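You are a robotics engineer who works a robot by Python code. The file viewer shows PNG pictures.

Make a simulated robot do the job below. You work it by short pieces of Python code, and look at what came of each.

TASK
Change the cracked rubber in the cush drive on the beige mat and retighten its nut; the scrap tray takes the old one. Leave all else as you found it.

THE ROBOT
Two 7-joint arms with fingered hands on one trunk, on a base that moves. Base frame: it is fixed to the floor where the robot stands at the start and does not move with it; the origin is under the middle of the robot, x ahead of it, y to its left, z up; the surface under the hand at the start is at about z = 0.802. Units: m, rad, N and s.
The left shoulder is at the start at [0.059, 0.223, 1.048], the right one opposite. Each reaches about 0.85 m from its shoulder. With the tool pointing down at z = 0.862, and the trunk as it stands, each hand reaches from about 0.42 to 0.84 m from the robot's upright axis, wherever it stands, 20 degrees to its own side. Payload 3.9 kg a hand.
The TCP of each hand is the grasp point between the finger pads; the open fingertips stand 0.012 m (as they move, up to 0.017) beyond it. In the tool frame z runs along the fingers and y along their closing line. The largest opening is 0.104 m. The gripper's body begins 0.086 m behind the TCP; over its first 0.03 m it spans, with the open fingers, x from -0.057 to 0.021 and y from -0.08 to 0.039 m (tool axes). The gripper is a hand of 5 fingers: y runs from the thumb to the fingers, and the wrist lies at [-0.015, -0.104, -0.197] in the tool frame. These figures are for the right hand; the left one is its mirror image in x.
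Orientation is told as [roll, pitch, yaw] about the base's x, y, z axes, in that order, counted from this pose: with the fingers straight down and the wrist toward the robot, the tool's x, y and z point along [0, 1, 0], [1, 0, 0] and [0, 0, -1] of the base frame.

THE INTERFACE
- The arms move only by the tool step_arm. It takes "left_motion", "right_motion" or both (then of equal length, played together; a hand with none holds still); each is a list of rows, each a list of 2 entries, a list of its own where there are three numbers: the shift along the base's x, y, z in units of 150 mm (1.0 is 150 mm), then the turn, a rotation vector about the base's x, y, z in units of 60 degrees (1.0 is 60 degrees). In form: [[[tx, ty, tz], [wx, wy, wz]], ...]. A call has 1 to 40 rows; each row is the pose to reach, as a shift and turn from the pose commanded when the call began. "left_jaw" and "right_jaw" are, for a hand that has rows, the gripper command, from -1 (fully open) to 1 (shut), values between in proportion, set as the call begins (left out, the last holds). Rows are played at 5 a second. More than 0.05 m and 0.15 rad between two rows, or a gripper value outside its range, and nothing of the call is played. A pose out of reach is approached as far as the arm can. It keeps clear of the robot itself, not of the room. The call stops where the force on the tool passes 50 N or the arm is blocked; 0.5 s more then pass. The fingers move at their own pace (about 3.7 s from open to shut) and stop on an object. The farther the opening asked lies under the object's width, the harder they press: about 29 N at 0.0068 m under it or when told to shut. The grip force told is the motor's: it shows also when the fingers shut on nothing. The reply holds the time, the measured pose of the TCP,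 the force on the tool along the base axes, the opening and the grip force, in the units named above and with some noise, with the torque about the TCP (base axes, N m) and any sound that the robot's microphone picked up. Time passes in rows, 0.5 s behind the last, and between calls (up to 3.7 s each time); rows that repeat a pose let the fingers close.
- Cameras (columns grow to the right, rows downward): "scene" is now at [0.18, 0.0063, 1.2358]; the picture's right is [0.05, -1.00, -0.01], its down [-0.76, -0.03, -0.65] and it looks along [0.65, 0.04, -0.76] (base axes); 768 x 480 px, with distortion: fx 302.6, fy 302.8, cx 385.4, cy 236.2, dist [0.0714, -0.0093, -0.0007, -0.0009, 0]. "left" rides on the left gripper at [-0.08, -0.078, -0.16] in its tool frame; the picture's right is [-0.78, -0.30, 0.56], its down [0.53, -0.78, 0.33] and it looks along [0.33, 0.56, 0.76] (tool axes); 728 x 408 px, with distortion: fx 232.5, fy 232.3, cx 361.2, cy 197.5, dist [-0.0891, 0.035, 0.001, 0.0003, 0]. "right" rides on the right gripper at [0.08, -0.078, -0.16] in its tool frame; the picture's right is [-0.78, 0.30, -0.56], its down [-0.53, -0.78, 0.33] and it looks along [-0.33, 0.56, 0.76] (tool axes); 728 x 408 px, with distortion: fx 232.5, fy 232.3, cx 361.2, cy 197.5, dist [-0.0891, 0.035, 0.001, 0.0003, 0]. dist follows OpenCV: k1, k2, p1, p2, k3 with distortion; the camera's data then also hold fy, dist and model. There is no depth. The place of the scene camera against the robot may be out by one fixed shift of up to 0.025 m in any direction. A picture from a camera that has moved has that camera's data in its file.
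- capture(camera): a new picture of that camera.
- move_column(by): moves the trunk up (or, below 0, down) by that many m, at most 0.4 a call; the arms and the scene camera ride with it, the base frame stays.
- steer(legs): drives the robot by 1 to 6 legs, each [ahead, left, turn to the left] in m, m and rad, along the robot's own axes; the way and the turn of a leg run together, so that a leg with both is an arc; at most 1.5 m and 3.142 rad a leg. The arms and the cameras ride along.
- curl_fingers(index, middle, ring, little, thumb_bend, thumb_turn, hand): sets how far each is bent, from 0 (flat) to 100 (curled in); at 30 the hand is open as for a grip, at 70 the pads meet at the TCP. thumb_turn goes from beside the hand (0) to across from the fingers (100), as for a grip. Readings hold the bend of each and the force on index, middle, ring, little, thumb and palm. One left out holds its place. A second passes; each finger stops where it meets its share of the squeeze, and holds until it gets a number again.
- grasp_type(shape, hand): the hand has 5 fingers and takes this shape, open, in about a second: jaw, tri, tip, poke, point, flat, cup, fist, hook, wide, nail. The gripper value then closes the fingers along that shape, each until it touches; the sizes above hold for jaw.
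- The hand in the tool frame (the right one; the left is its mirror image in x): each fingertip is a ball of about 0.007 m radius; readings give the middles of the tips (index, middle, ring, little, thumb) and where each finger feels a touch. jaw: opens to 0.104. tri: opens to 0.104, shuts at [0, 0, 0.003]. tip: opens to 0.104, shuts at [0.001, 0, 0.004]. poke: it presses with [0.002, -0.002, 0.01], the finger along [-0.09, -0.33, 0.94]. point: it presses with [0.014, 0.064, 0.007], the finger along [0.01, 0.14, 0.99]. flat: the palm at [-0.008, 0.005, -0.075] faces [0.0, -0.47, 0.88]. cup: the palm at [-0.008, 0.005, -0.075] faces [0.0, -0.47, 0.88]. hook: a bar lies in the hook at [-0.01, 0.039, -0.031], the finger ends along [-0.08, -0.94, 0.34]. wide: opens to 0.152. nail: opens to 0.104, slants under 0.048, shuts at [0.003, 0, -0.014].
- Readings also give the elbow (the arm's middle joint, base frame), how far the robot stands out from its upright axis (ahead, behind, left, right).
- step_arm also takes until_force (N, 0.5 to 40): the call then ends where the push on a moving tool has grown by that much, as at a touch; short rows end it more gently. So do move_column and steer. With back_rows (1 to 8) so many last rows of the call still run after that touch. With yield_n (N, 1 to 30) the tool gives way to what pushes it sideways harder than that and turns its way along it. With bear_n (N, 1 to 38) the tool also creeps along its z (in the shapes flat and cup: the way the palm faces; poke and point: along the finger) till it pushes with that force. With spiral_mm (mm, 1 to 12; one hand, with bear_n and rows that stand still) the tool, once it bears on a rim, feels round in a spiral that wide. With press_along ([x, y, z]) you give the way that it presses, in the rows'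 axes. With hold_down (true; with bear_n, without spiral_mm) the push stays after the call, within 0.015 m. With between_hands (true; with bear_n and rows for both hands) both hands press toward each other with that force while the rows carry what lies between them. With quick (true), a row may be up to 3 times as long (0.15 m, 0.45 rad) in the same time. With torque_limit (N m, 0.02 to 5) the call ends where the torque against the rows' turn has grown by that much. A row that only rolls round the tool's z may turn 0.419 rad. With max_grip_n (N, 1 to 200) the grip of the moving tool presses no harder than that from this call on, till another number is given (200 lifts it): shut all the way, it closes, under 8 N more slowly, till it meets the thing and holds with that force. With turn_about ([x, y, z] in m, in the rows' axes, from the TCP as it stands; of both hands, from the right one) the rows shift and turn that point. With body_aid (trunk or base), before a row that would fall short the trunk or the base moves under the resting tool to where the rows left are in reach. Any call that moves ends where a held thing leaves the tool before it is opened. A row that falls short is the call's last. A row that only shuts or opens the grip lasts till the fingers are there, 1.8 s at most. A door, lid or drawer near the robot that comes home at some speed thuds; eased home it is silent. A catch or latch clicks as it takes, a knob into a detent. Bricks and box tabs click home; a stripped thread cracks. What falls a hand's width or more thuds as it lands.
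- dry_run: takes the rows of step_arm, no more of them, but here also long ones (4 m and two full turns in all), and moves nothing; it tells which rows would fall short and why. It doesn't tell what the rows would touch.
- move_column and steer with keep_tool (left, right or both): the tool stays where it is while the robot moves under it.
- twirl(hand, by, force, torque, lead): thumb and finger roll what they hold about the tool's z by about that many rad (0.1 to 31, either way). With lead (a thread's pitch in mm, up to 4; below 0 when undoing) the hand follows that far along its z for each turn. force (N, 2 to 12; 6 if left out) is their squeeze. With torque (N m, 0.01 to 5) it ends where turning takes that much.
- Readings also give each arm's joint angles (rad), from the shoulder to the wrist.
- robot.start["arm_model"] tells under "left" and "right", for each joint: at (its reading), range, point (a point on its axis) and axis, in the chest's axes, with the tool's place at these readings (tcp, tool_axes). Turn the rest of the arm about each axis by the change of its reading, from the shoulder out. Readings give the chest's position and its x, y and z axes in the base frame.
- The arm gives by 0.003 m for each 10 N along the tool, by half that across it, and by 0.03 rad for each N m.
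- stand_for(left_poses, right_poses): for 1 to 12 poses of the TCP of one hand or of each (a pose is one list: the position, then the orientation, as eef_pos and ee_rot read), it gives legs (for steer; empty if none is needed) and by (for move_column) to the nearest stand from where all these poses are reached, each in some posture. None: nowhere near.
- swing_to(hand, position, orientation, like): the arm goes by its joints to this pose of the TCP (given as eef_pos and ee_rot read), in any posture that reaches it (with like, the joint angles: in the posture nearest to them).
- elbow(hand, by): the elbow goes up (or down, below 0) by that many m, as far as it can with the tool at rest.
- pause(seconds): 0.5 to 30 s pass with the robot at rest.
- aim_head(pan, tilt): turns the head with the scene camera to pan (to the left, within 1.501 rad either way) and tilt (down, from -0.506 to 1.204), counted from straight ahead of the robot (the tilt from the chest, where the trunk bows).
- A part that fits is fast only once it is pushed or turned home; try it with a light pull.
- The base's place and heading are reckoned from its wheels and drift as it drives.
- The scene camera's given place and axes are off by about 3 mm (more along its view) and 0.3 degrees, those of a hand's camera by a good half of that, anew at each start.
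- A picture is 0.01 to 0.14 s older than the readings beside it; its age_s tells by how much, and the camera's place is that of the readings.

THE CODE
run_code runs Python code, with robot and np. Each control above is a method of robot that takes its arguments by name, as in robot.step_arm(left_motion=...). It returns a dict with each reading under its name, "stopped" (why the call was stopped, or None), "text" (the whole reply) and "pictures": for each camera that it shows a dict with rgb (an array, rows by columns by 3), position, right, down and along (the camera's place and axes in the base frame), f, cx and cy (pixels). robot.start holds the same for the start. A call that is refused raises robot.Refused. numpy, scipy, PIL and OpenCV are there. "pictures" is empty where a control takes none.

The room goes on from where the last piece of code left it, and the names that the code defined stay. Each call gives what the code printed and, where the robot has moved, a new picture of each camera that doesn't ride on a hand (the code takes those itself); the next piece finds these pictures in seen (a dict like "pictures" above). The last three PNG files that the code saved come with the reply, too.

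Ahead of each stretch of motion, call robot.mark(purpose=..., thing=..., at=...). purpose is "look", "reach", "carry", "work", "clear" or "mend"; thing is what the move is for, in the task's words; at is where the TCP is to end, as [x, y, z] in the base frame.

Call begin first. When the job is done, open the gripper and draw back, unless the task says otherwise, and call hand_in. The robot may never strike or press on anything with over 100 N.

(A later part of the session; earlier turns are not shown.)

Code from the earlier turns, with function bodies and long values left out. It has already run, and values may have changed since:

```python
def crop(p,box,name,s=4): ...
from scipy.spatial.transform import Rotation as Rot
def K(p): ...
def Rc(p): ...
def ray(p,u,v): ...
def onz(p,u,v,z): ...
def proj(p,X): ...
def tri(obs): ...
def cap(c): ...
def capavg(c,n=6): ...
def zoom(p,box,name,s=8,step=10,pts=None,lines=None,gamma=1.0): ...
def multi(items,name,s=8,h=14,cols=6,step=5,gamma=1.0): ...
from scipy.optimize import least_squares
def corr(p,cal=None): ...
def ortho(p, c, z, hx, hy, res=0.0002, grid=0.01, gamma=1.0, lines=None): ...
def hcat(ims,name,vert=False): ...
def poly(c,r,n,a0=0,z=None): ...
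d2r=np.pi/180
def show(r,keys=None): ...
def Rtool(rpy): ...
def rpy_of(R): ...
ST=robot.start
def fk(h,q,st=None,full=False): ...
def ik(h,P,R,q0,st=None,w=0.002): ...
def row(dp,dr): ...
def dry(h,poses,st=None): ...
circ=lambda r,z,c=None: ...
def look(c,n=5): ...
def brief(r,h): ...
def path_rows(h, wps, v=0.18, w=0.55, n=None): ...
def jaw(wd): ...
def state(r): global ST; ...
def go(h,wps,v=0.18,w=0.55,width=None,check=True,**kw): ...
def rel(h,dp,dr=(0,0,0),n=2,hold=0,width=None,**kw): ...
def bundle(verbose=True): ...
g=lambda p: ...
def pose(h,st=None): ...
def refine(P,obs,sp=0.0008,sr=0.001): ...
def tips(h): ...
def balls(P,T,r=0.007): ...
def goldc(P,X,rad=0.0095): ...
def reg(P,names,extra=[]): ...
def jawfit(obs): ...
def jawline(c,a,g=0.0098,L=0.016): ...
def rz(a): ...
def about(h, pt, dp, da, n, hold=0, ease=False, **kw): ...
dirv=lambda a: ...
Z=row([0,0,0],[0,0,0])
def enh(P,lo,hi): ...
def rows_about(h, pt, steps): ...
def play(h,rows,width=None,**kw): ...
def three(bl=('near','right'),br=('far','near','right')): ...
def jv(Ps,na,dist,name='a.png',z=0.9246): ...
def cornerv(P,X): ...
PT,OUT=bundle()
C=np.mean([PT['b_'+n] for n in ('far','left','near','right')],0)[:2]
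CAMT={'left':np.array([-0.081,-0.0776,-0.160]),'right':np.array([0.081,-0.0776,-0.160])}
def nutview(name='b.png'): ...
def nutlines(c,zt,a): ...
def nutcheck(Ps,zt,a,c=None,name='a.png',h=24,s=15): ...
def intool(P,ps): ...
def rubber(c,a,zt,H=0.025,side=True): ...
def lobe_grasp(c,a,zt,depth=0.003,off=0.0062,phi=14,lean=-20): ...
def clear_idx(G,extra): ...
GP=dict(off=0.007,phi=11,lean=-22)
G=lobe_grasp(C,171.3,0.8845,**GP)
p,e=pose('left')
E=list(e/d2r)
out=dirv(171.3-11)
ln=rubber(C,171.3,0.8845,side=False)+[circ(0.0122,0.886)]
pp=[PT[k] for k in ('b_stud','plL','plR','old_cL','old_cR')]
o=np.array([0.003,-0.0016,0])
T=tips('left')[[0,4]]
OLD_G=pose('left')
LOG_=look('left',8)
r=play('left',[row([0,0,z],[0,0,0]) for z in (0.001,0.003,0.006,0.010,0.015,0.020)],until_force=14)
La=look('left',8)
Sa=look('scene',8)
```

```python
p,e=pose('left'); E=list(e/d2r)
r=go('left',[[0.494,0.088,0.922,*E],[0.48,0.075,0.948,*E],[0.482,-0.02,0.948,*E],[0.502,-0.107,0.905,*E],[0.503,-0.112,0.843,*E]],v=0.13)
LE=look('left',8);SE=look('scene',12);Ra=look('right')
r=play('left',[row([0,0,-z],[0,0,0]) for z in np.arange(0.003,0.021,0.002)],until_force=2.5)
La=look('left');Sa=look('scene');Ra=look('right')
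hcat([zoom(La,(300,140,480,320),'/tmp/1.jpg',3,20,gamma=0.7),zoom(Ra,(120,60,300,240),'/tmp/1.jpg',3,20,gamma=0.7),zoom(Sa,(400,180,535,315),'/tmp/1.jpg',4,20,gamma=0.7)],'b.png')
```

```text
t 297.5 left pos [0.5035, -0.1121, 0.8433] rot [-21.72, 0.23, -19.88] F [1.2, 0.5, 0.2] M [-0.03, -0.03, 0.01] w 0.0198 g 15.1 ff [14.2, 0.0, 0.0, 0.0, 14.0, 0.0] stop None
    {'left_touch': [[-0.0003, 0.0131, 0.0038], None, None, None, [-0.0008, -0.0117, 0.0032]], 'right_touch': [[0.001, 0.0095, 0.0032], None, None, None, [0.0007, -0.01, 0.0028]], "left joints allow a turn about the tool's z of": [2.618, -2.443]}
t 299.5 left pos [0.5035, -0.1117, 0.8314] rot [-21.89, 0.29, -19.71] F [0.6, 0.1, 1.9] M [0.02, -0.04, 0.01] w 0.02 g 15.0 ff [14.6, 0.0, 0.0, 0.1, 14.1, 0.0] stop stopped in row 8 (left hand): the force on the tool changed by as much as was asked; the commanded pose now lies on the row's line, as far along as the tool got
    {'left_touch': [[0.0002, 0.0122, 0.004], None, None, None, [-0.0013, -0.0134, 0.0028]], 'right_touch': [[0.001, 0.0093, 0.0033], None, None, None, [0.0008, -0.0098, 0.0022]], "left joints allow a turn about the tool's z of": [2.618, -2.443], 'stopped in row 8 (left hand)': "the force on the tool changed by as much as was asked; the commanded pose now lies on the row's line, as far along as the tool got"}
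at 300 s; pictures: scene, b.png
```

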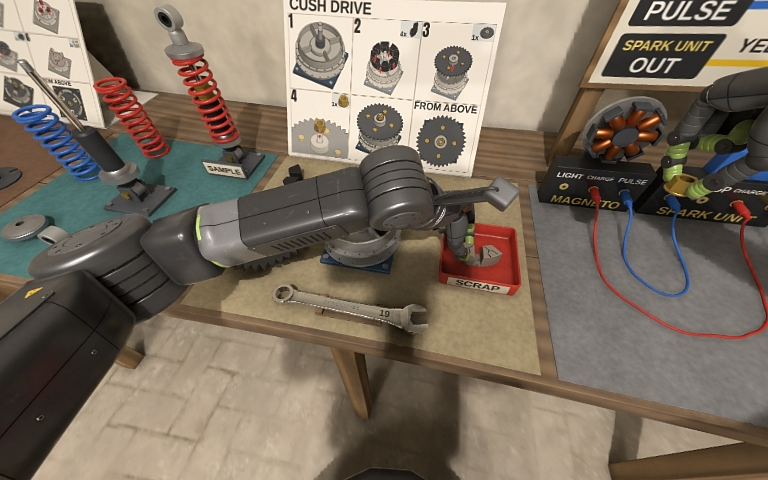

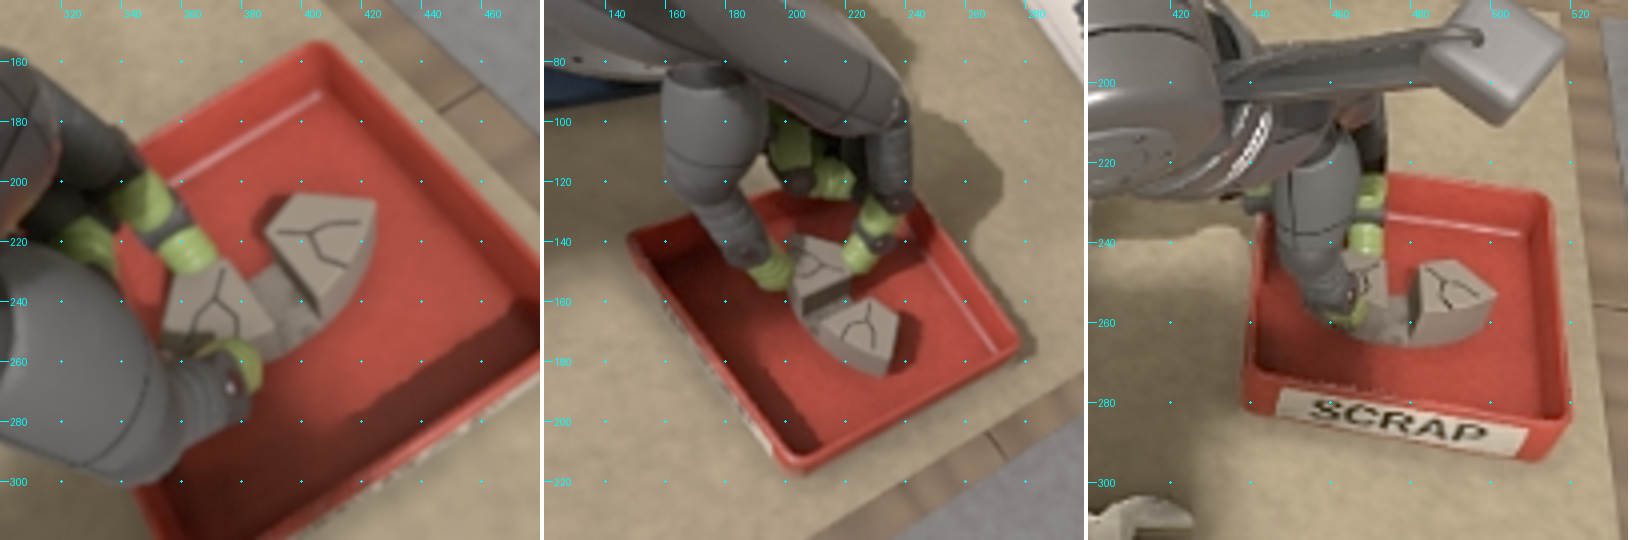

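```python
robot.mark(purpose='clear',thing='cracked rubber',at=[0.503,-0.11,0.89])
r=play('left',[Z]*2,width=0.036)
GP=dict(off=0.0066,phi=14,lean=-22)
NC=np.array([0.689,0.2632]);NAng=-94
GN=lobe_grasp(NC,NAng,0.827,depth=0.0035,**GP);print(GN)
robot.mark(purpose='reach',thing='new rubber',at=list(GN[:3]))
p,e=pose('left'); E=list(e/d2r)
r=go('left',[[*(p+[0,0,0.025]),*E],[0.51,-0.09,0.935,-22,0,-14],[0.575,0.05,0.975,-22,0,18],[0.65,0.195,0.925,-22,0,58],[*(GN[:3]+[0,0,0.022]),*GN[3:]]],v=0.16)
La=look('left',8);Sa=look('scene',8);Ra=look('right',8)
T=tips('left')[[0,4]];print(T.round(4))
ln=rubber(NC,NAng,0.827,side=True)
hcat([zoom(La,(320,170,450,300),'/tmp/1.jpg',8,10,lines=balls(La,T)+ln,gamma=0.55),zoom(Ra,(20,0,300,230),'/tmp/1.jpg',2,50,gamma=0.7)],'b.png')
```

```text
t 301.2 left pos [0.5034, -0.1116, 0.8312] rot [-21.72, 0.17, -19.6] F [0.4, 0.3, -0.4] M [-0.02, 0.02, 0.02] w 0.0364 g 0.1 ff [0.0, 0.0, 0.0, 0.0, 0.0, 0.0] stop None
    {'left_mean force': [0.14, -0.03, 0.59], 'right_mean force': [0.0, -0.05, -0.28], 'right_touch': [[0.0011, 0.0099, 0.004], None, None, None, [0.0012, -0.0103, 0.0016]], "left joints allow a turn about the tool's z of": [2.618, -2.443]}
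[  0.66719052   0.22547123   0.82655971 -22.           0.
  72.        ]
t 305.9 left pos [0.6676, 0.2246, 0.849] rot [-22.06, -0.11, 71.73] F [-0.6, 0.3, 0.2] M [-0.05, 0.01, 0.06] w 0.0364 g 0.0 ff [0.0, 0.1, 0.0, 0.0, 0.0, 0.0] stop None
    {'right_touch': [[0.0008, 0.0084, 0.0024], None, None, None, [0.0002, -0.0114, 0.0028]], "left joints allow a turn about the tool's z of": [1.745, -1.571]}
[[0.6763 0.2474 0.8459]
 [0.6599 0.1993 0.8463]]
at 306 s; pictures: scene, b.png
```

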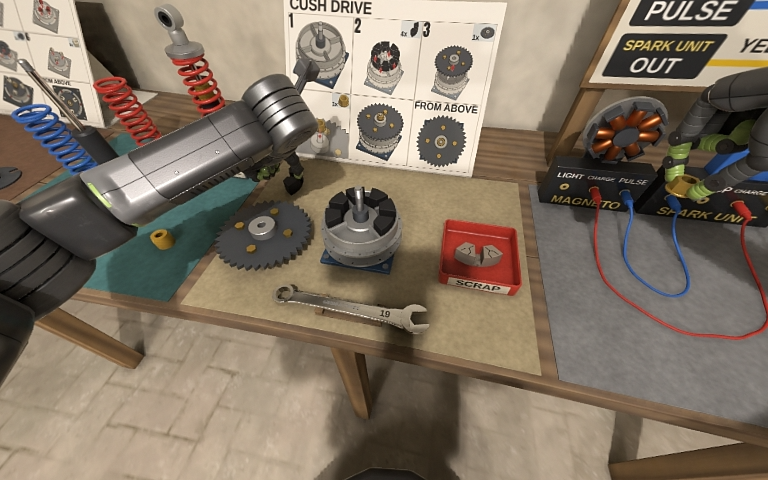

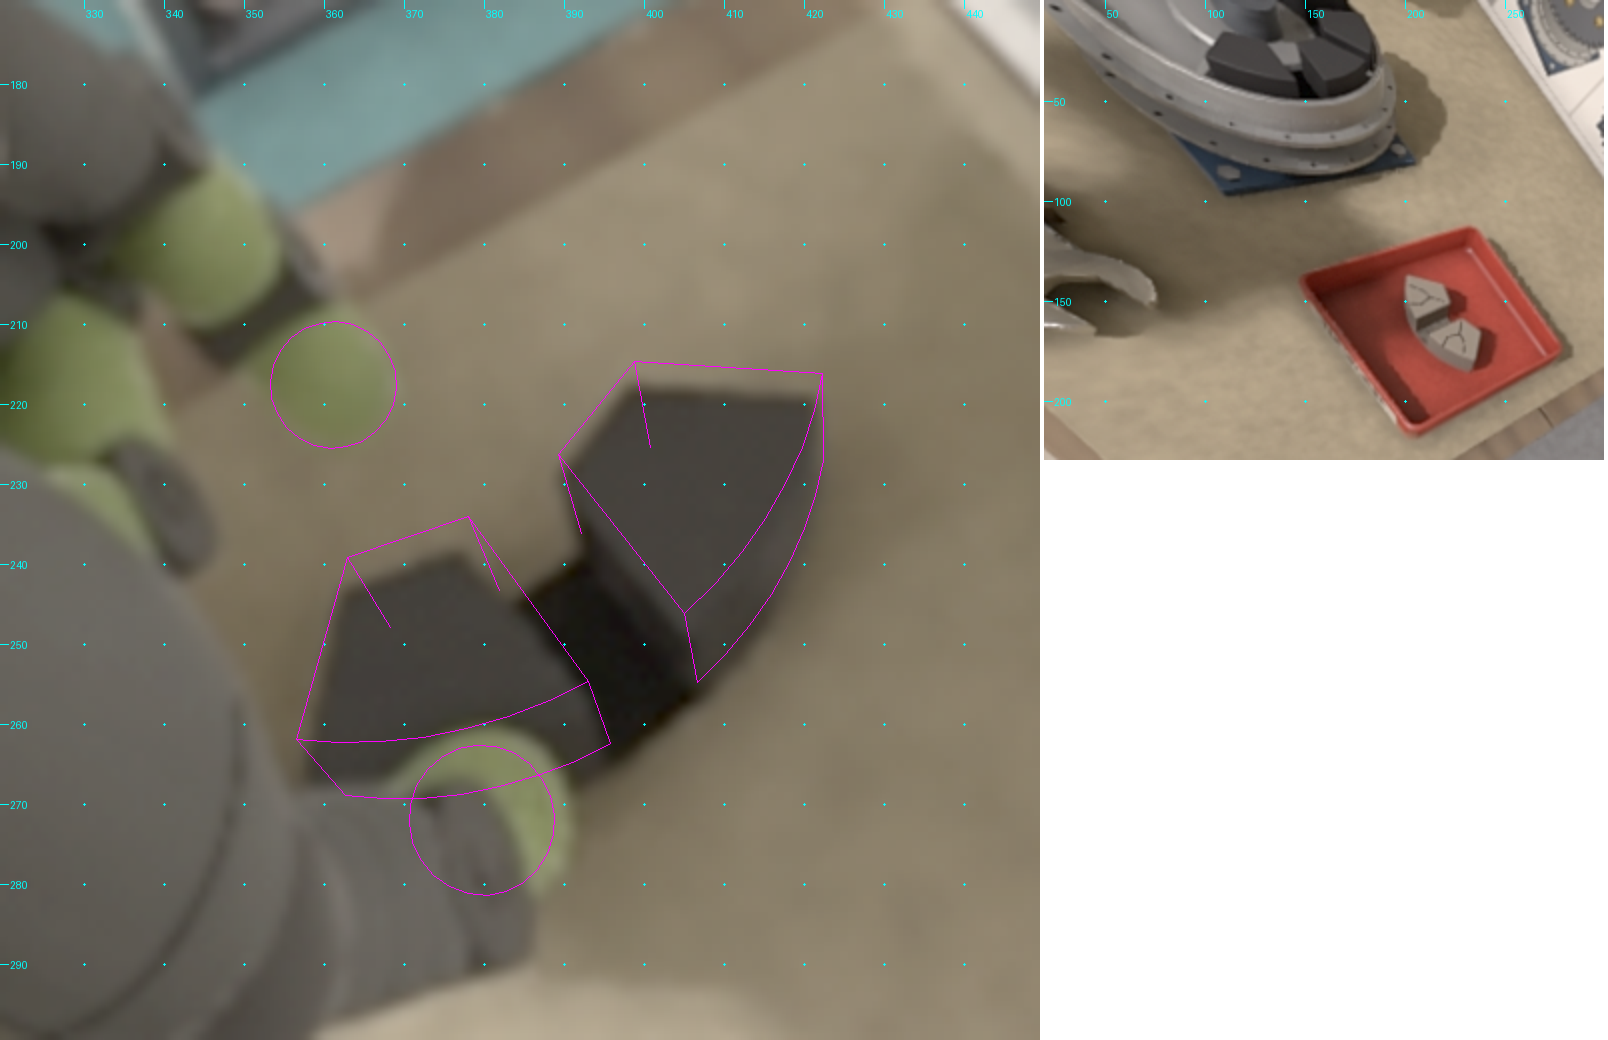

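```python
RM={'is':(0.0305,0.0064),'ie':(0.0262,0.0205),'oe':(0.0411,0.0364),'os':(0.0546,0.0065)}
def rpt(k): x,y=RM[k[1:]]; return np.array([x,y*(1 if k[0]=='R' else -1),0])
def rubfit(obs,c0,a0,z0,sz=0.001,st=0.01):
    def pts(x,k): return x[:3]+Rot.from_rotvec([x[4],x[5],0]).apply(rz(x[3])@(rpt(k)-[0.04,0,0]))
    def f(x): return np.r_[np.concatenate([(proj(P,pts(x,k))[0]-uv)/0.4 for P,k,uv in obs]),(x[2]-z0)/sz,x[4:]/st]
    s=least_squares(f,np.r_[np.r_[c0,z0]+0.04*dirv(a0),a0,0,0],x_scale=[.001]*3+[1,.01,.01]); x=s.x
    c=x[:3]-0.04*dirv(x[3]); print('mid',x[:3].round(4),'centre',c.round(4),'ang',x[3].round(2),'tilt',(x[4:]/d2r).round(1),'res',(s.fun[:-3]*0.4).round(1)); return x,c
obs=[(La,'Lis',(377,238)),(La,'Lie',(362,243.3)),(La,'Ris',(389.7,229)),(La,'Rie',(398.7,217.6)),(La,'Roe',(422.8,219.5)),(La,'Ros',(405.5,249.5))]
x,c=rubfit(obs,NC,NAng,0.8275)
x2,c2=rubfit(obs,NC,NAng,0.8275,sz=0.01)
print(pose('left'),ST['left_cam'][0]-Rtool(pose('left')[1])@CAMT['left'])
zoom(La,(300,100,500,300),'a.png',5,10,lines=rubber(c,x[3],x[2]),gamma=0.55,pts=[PT[k] for k in ('m_t2','postL')])
```

```text
mid [0.6838 0.2201 0.8286] centre [0.6862 0.26   0.8286] ang -93.43 tilt [-0.  0.] res [ 0.7 -0.4  0.5 -0.4 -0.6  0.6 -0.1  0.1 -0.4 -0.2 -0.1  0.3]
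mid [0.6834 0.2192 0.831 ] centre [0.6857 0.2592 0.831 ] ang -93.39 tilt [-0.1  0.1] res [ 0.5 -0.3  0.1 -0.3 -0.7  0.6 -0.  -0.1 -0.  -0.4  0.   0.5]
(array([0.66735365, 0.22456236, 0.84897376]), array([-0.385, -0.002,  1.252])) [0.6671073  0.22452472 0.84894752]
at 306 s; pictures: a.png
```

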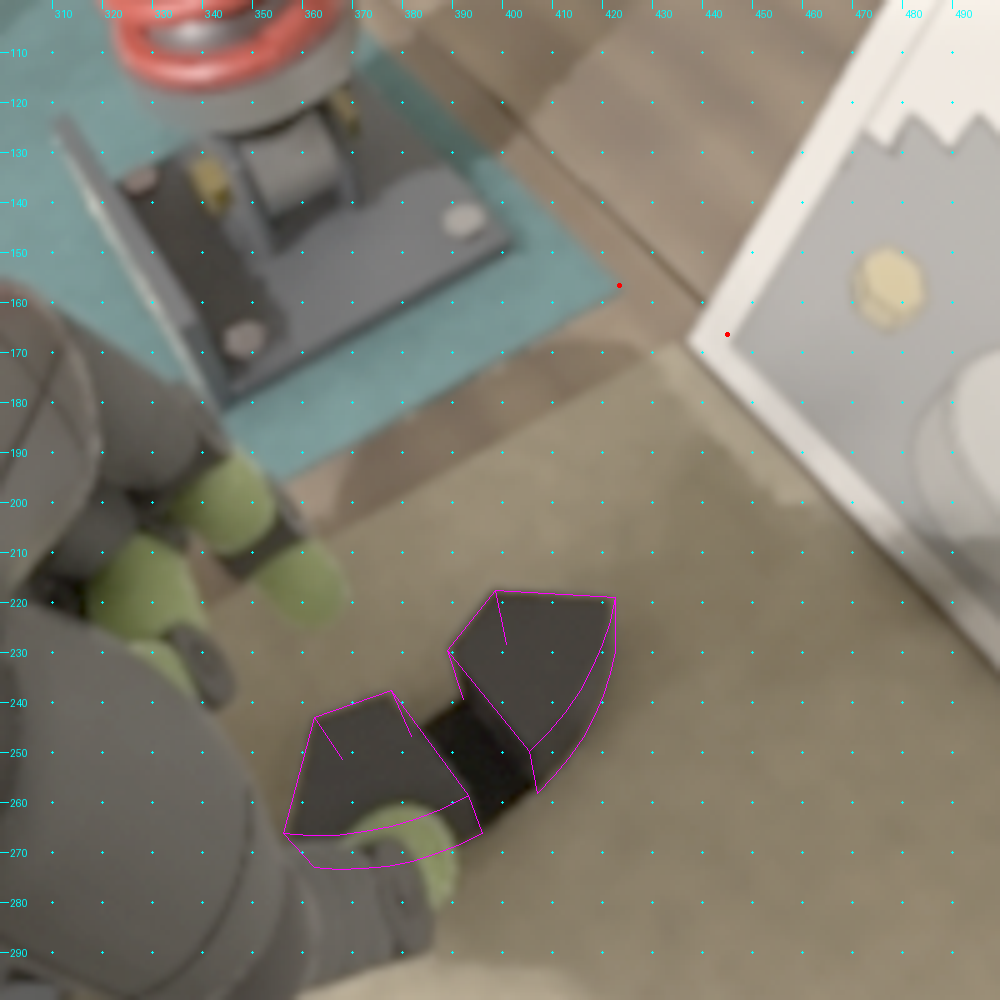

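```python
NC=c[:2];NAng=x[3]
GN=lobe_grasp(NC,NAng,0.8285,depth=0.004,**GP);print(GN)
r=go('left',[[GN[0],GN[1],0.84,*GN[3:]],list(GN)],v=0.03,width=0.032,until_force=3)
r=play('left',[Z]*4,width=0,max_grip_n=15)
NEW_G=pose('left');print(NEW_G,r['left_fingertips'])
La=look('left',8);Sa=look('scene',12)
hcat([zoom(La,(330,180,450,290),'/tmp/1.jpg',7,10,lines=rubber(NC,NAng,0.8285),gamma=0.55),zoom(Sa,(315,180,405,255),'/tmp/1.jpg',8,10,gamma=0.7)],'b.png')
```

```text
[  0.66474158   0.22208285   0.82755971 -22.           0.
  72.57091582]
t 307.2 left pos [0.6668, 0.2231, 0.8282] rot [-21.94, -0.11, 72.65] F [0.4, 0.7, 0.5] M [-0.02, 0.02, -0.02] w 0.0329 g 0.0 ff [0.0, 0.0, 0.1, 0.1, 0.0, 0.0] stop None
    {'right_touch': [[0.0003, 0.0078, 0.0023], None, None, None, [0.0011, -0.0112, 0.0035]], "left joints allow a turn about the tool's z of": [1.745, -1.571]}
t 309.2 left pos [0.6667, 0.223, 0.8281] rot [-22.06, -0.17, 72.65] F [0.2, -0.4, 0.9] M [0.0, -0.03, -0.01] w 0.0181 g 15.2 ff [14.1, 0.0, 0.2, 0.0, 14.3, 0.0] stop None
    {'left_mean force': [0.09, 0.2, 0.08], 'left_touch': [[-0.0012, 0.011, 0.0046], None, None, None, [-0.0009, -0.0137, 0.003]], 'right_mean force': [0.0, -0.11, -0.15], 'right_touch': [[0.0005, 0.0083, 0.0033], None, None, None, [0.0012, -0.0106, 0.0021]], "left joints allow a turn about the tool's z of": [1.745, -1.571]}
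(array([0.66589984, 0.22217417, 0.82826278]), array([-0.385, -0.003,  1.268])) [[-0.0009, 0.0162, 0.0033], [0.0076, -0.0026, -0.057], [0.0248, -0.006, -0.0642], [0.0368, -0.0067, -0.0686], [0.0002, -0.0188, 0.0032]]
at 309 s; pictures: scene, b.png
```

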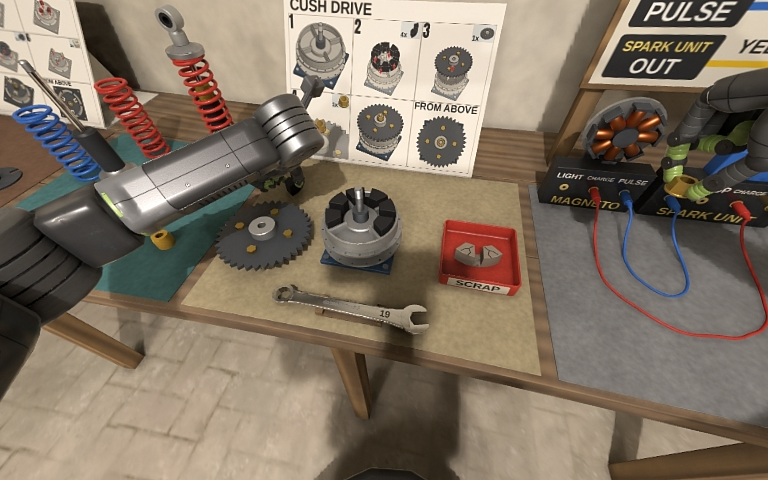

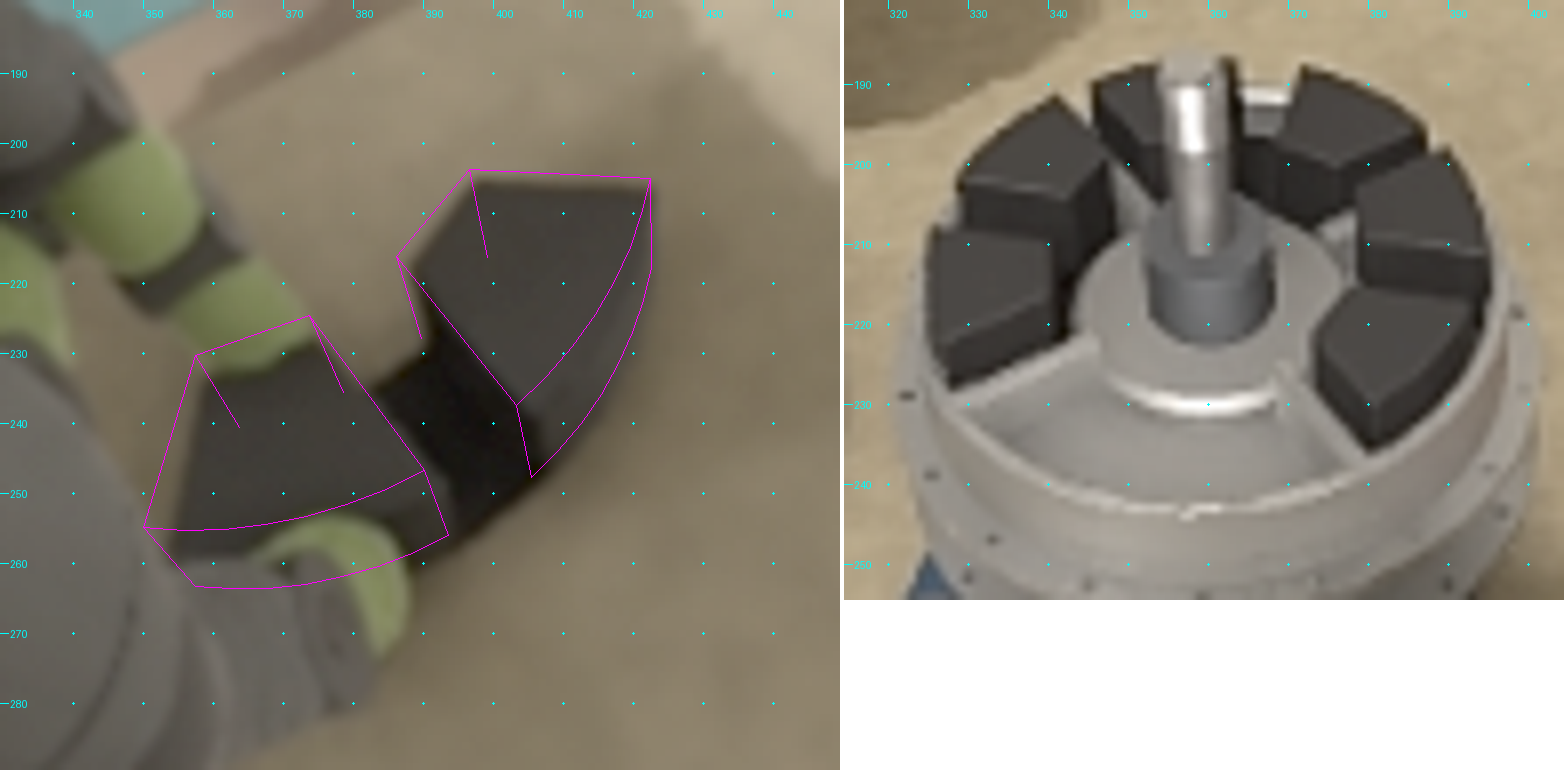

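```python
SEmpty=Sa; LNew=La
G=lobe_grasp(C,171.3,0.8845,depth=0.0035,**GP); G[:3]+=0.0015*dirv(G[5]); print(G)
robot.mark(purpose='carry',thing='new rubber',at=list(G[:3]))
p,e=pose('left'); E=list(e/d2r)
r=go('left',[[*(p+[0,0,0.02]),*E],[0.645,0.218,0.90,-22,0,63],[0.555,0.19,0.95,-22,0,25],[0.496,0.115,0.945,-22,0,-16],[*(G[:3]+[0,0,0.031]),*G[3:]]],v=0.13,w=0.5)
La=look('left',10);Sa=look('scene',12);Ra=look('right',10)
ln=rubber(C,171.3,0.8845+0.031,H=0.026); pp=[PT[k] for k in ('b_stud','plL','plR')]
hcat([zoom(La,(335,165,455,285),'/tmp/1.jpg',7,10,lines=ln,pts=pp,gamma=0.55),zoom(Sa,(315,180,405,275),'/tmp/1.jpg',8,10,lines=ln,pts=pp,gamma=0.55)],'b.png')
hcat([zoom(La,(335,165,455,285),'/tmp/1.jpg',7,10,gamma=0.55),zoom(Sa,(315,180,405,275),'/tmp/1.jpg',8,10,gamma=0.55)],'a.png')
zoom(Ra,(0,0,200,100),'c.png',6,gamma=0.6,lines=ln,pts=pp)
```

```text
[  0.49767197   0.08659312   0.88405971 -22.           0.
 -22.7       ]
t 313.7 left pos [0.4977, 0.0869, 0.9158] rot [-22.35, 0.34, -22.63] F [-1.6, -0.3, -0.4] M [-0.02, 0.03, -0.02] w 0.0177 g 15.4 ff [15.2, 0.1, 0.0, 0.0, 15.1, 0.0] stop None
    {'left_touch': [[-0.0007, 0.0112, 0.0031], None, None, None, [-0.0033, -0.0136, 0.0025]], 'right_touch': [[0.001, 0.009, 0.003], None, None, None, [-0.0004, -0.0097, 0.0026]], "left joints allow a turn about the tool's z of": [3.316, -2.967]}
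at 314 s; pictures: scene, b.png, a.png, c.png
```

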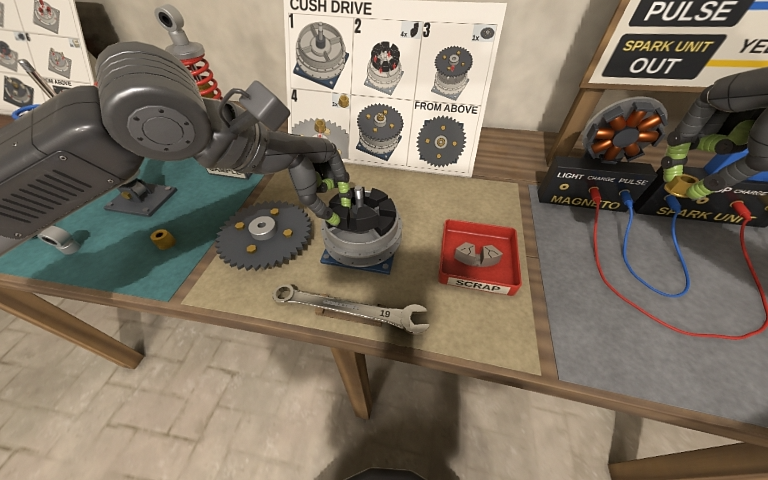

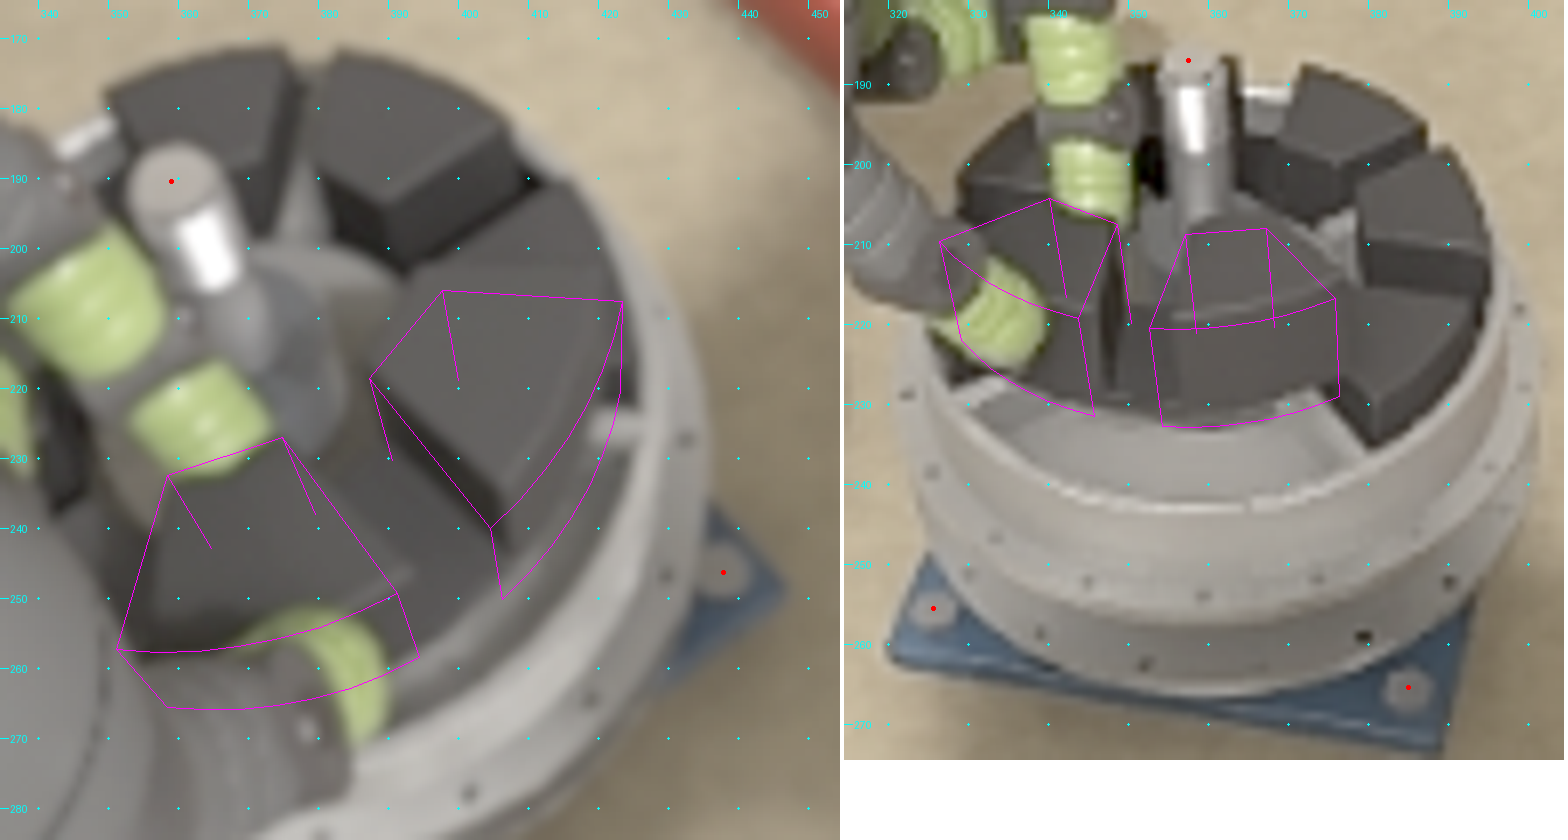

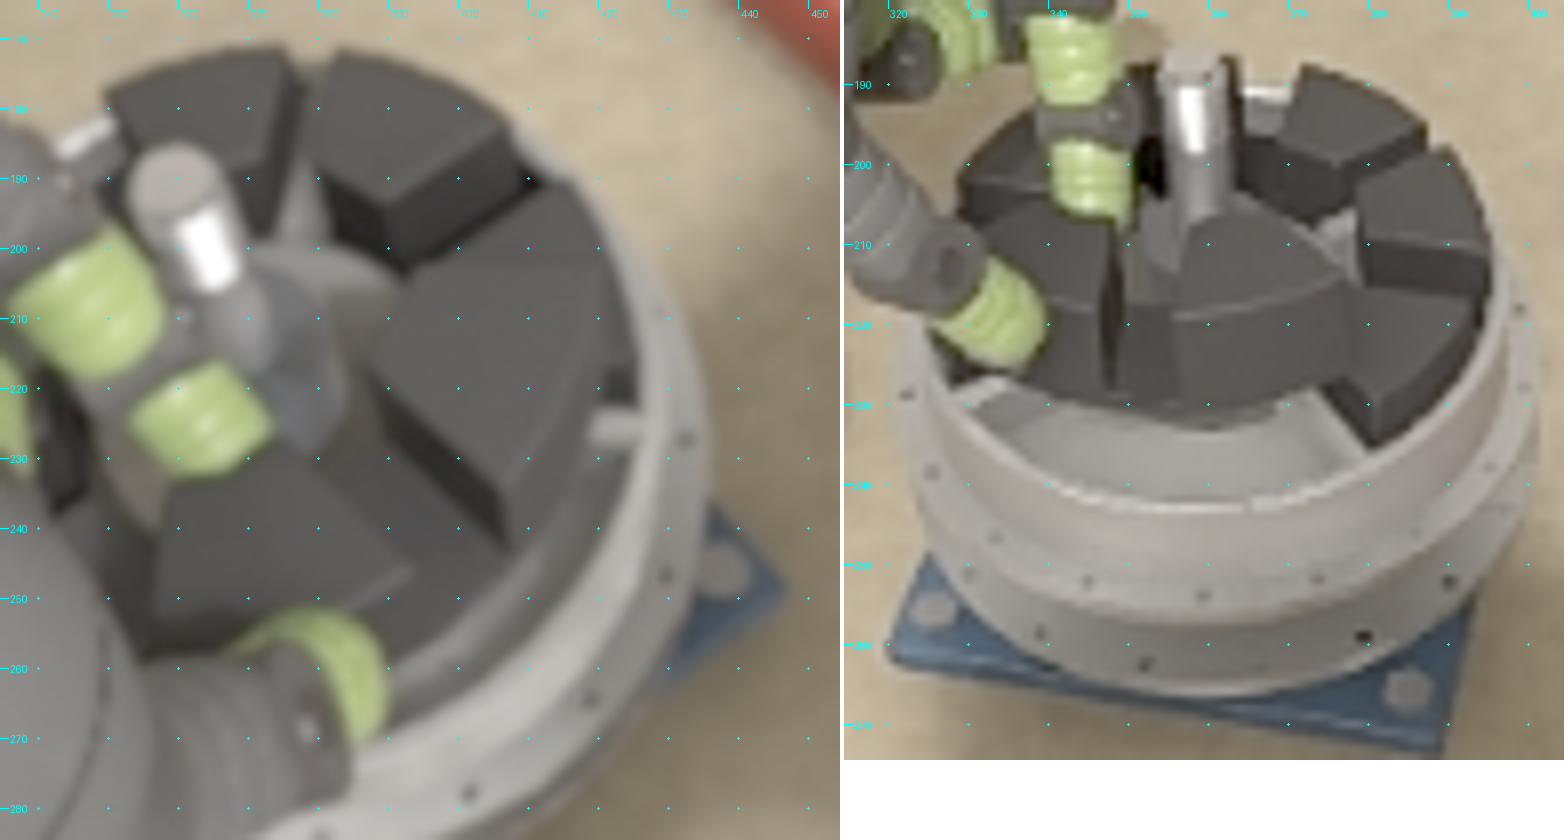

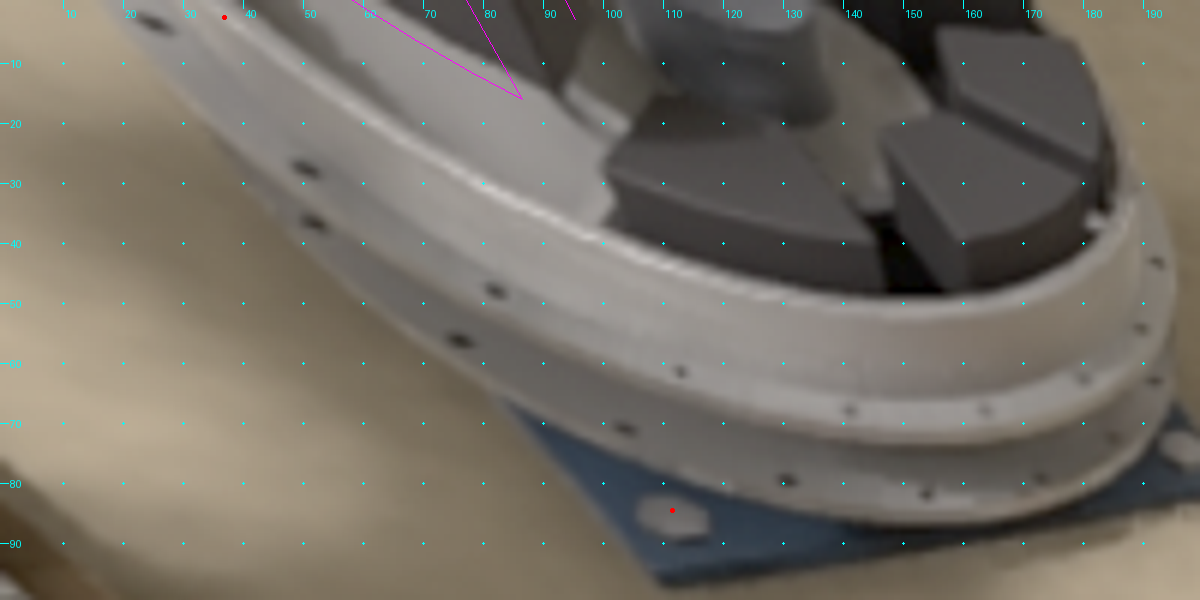

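```python
La=look('left',25);Sa=look('scene',25)
La=refine(La,[(PT['b_stud'],(359.3,190.4)),(PT['plR'],(437.7,245.9))]); Sa=refine(Sa,[(PT['b_stud'],(357.7,187.1)),(PT['plL'],(325.6,255.5)),(PT['plR'],(384.9,265.6))])
hcat([zoom(enh(La,20,60),(348,192,432,270),'/tmp/1.jpg',10,5),zoom(enh(Sa,15,70),(322,195,385,240),'/tmp/1.jpg',12,5)],'a.png')
print(ST['left_fingertips'])
```

```text
refine [-0.0002  0.0002  0.0003  0.0001  0.0002 -0.0001] [-0.1 -0.1  0.2  0.2]
refine [ 0.0001  0.      0.     -0.0001 -0.0001  0.0001] [-0.2 -0.   0.1  0.1  0.1 -0.1]
[[-0.0009, 0.0162, 0.0033], [0.0081, -0.0015, -0.0589], [0.0253, -0.0049, -0.0654], [0.0374, -0.0046, -0.0716], [-0.0022, -0.0194, 0.0026]]
at 314 s; pictures: a.png
```

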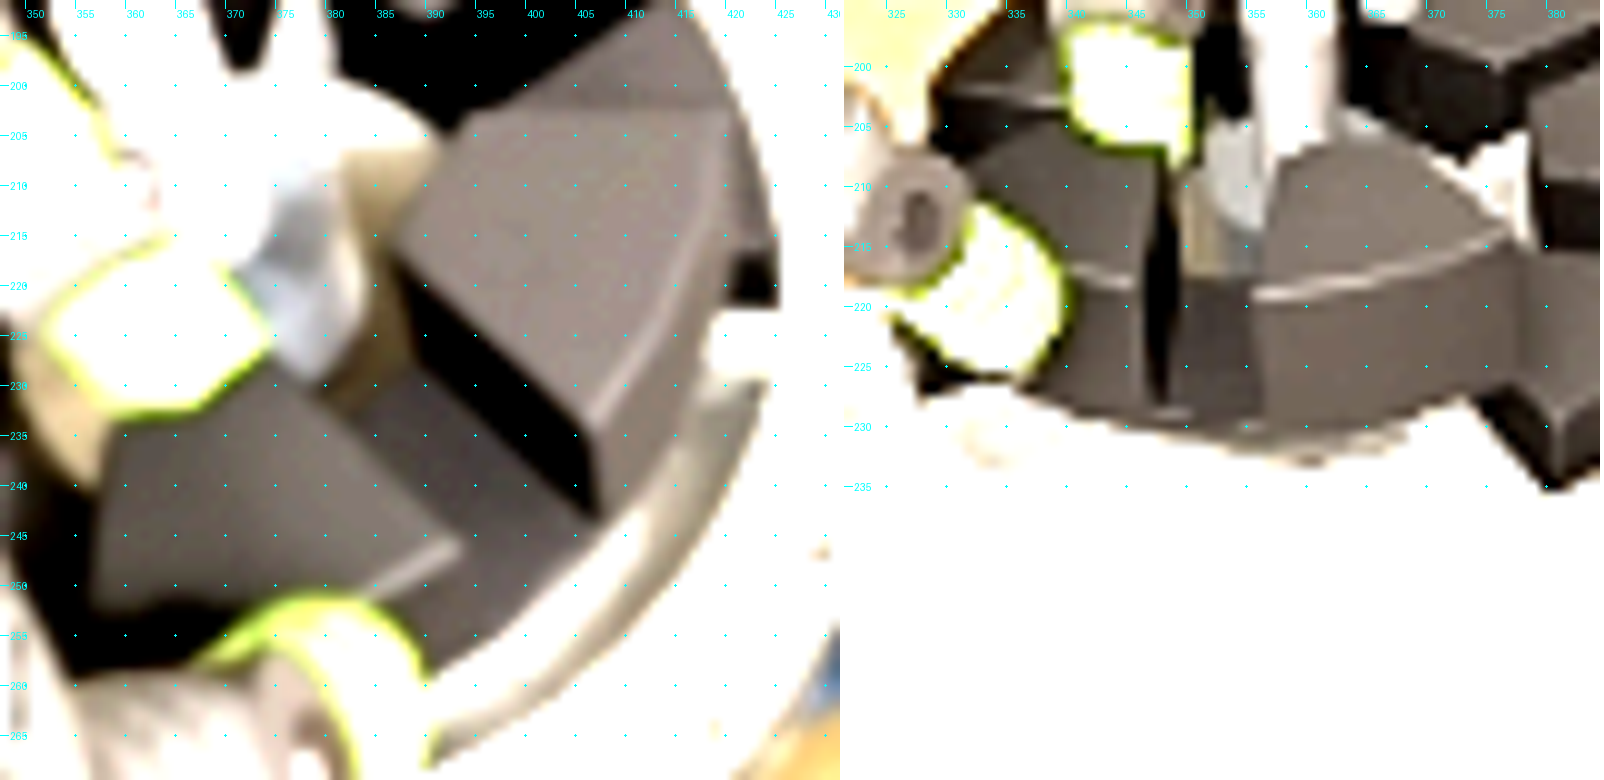

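```python
obsL=dict(Ris=(386.2,216.8),Rie=(394.3,202.5),Roe=(420.7,202.3),Ros=(406.5,234.5),Los=(393.8,246.5),Lie=(358.8,233))
obsS=dict(Ros=(355.3,219.3),Los=(345.7,218.4),Roe=(377.3,213.8),Ris=(357.3,207.8),Rie=(366.3,205.7))
x,c=rubfit([(La,k,v) for k,v in obsL.items()]+[(Sa,k,v) for k,v in obsS.items()],C,178,0.9155,sz=0.002,st=0.08)
Rn=Rot.from_rotvec([x[4],x[5],0])*Rot.from_matrix(rz(x[3])); W=(Rot.from_matrix(rz(171.3))*Rn.inv())
goal=np.r_[C,0.8845]+0.04*dirv(171.3)
p,e=pose('left'); pf=goal+W.apply(p-x[:3]); ef=(W*Rot.from_euler('xyz',e)).as_euler('xyz')/d2r
print(W.as_rotvec()/d2r,goal-x[:3],pf,ef,clear_idx(np.r_[pf,ef],-0.0028),clear_idx(np.r_[pf,ef],0.0))
```

```text
mid [0.4931 0.0672 0.9175] centre [0.5331 0.0661 0.9175] ang 178.47 tilt [1.1 0.3] res [-0.1 -0.5  0.5  0.5 -0.5 -0.3 -0.3  0.8  0.4 -0.5 -0.   0.3 -0.4 -0.1
  0.   0.2 -0.1 -0.  -0.1 -0.5  1.   0.1]
[-1.14253747 -0.21584762 -7.17157619] [-0.00052997  0.00122878 -0.03296158] [0.49937086 0.08732763 0.88295266] [-23.2743791   -0.3541801  -29.80357068] [[0.0003, 0.0048], [0.0005, 0.0035], [0.0214, 0.004]] [[-0.002, 0.0025], [-0.0011, 0.0019], [0.0212, 0.0032]]
at 314 s; pictures: none, as the robot has not moved
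```

```python
w=W.as_rotvec()/d2r; d=goal-x[:3]; dxy=np.array([d[0],d[1],0])
r=play('left',rows_about('left',x[:3],[(dxy*s+[0,0,-z],w*s) for s,z in ((0.2,0.001),(0.55,0.003),(0.85,0.006),(1,0.010),(1,0.013),(1,0.0145))]))
La=look('left',20);Sa=look('scene',20);Ra=look('right',10)
ln=rubber(C,171.3,0.903,H=0.026)
hcat([zoom(La,(335,165,455,285),'/tmp/1.jpg',7,10,lines=ln,pts=pp,gamma=0.55),zoom(Sa,(315,180,405,275),'/tmp/1.jpg',8,10,lines=ln,pts=pp,gamma=0.55)],'b.png')
hcat([zoom(enh(La,20,65),(348,192,432,270),'/tmp/1.jpg',10,5),zoom(enh(Sa,15,70),(322,200,385,245),'/tmp/1.jpg',12,5)],'a.png')
zoom(Ra,(0,0,200,100),'c.png',6,gamma=0.6,lines=ln,pts=pp)
```

```text
t 315.2 left pos [0.499, 0.0886, 0.8986] rot [-23.2, -0.57, -29.74] F [0.1, -0.3, 0.0] M [-0.02, 0.02, -0.04] w 0.0173 g 15.3 ff [15.3, 0.0, 0.0, 0.0, 15.1, 0.0] stop None
    {'left_touch': [[-0.0015, 0.011, 0.005], None, None, None, [-0.0022, -0.0131, 0.0027]], 'right_touch': [[0.0008, 0.0098, 0.003], None, None, None, [0.0, -0.0097, 0.002]], "left joints allow a turn about the tool's z of": [2.967, -3.142]}
at 315 s; pictures: scene, b.png, a.png, c.png
```

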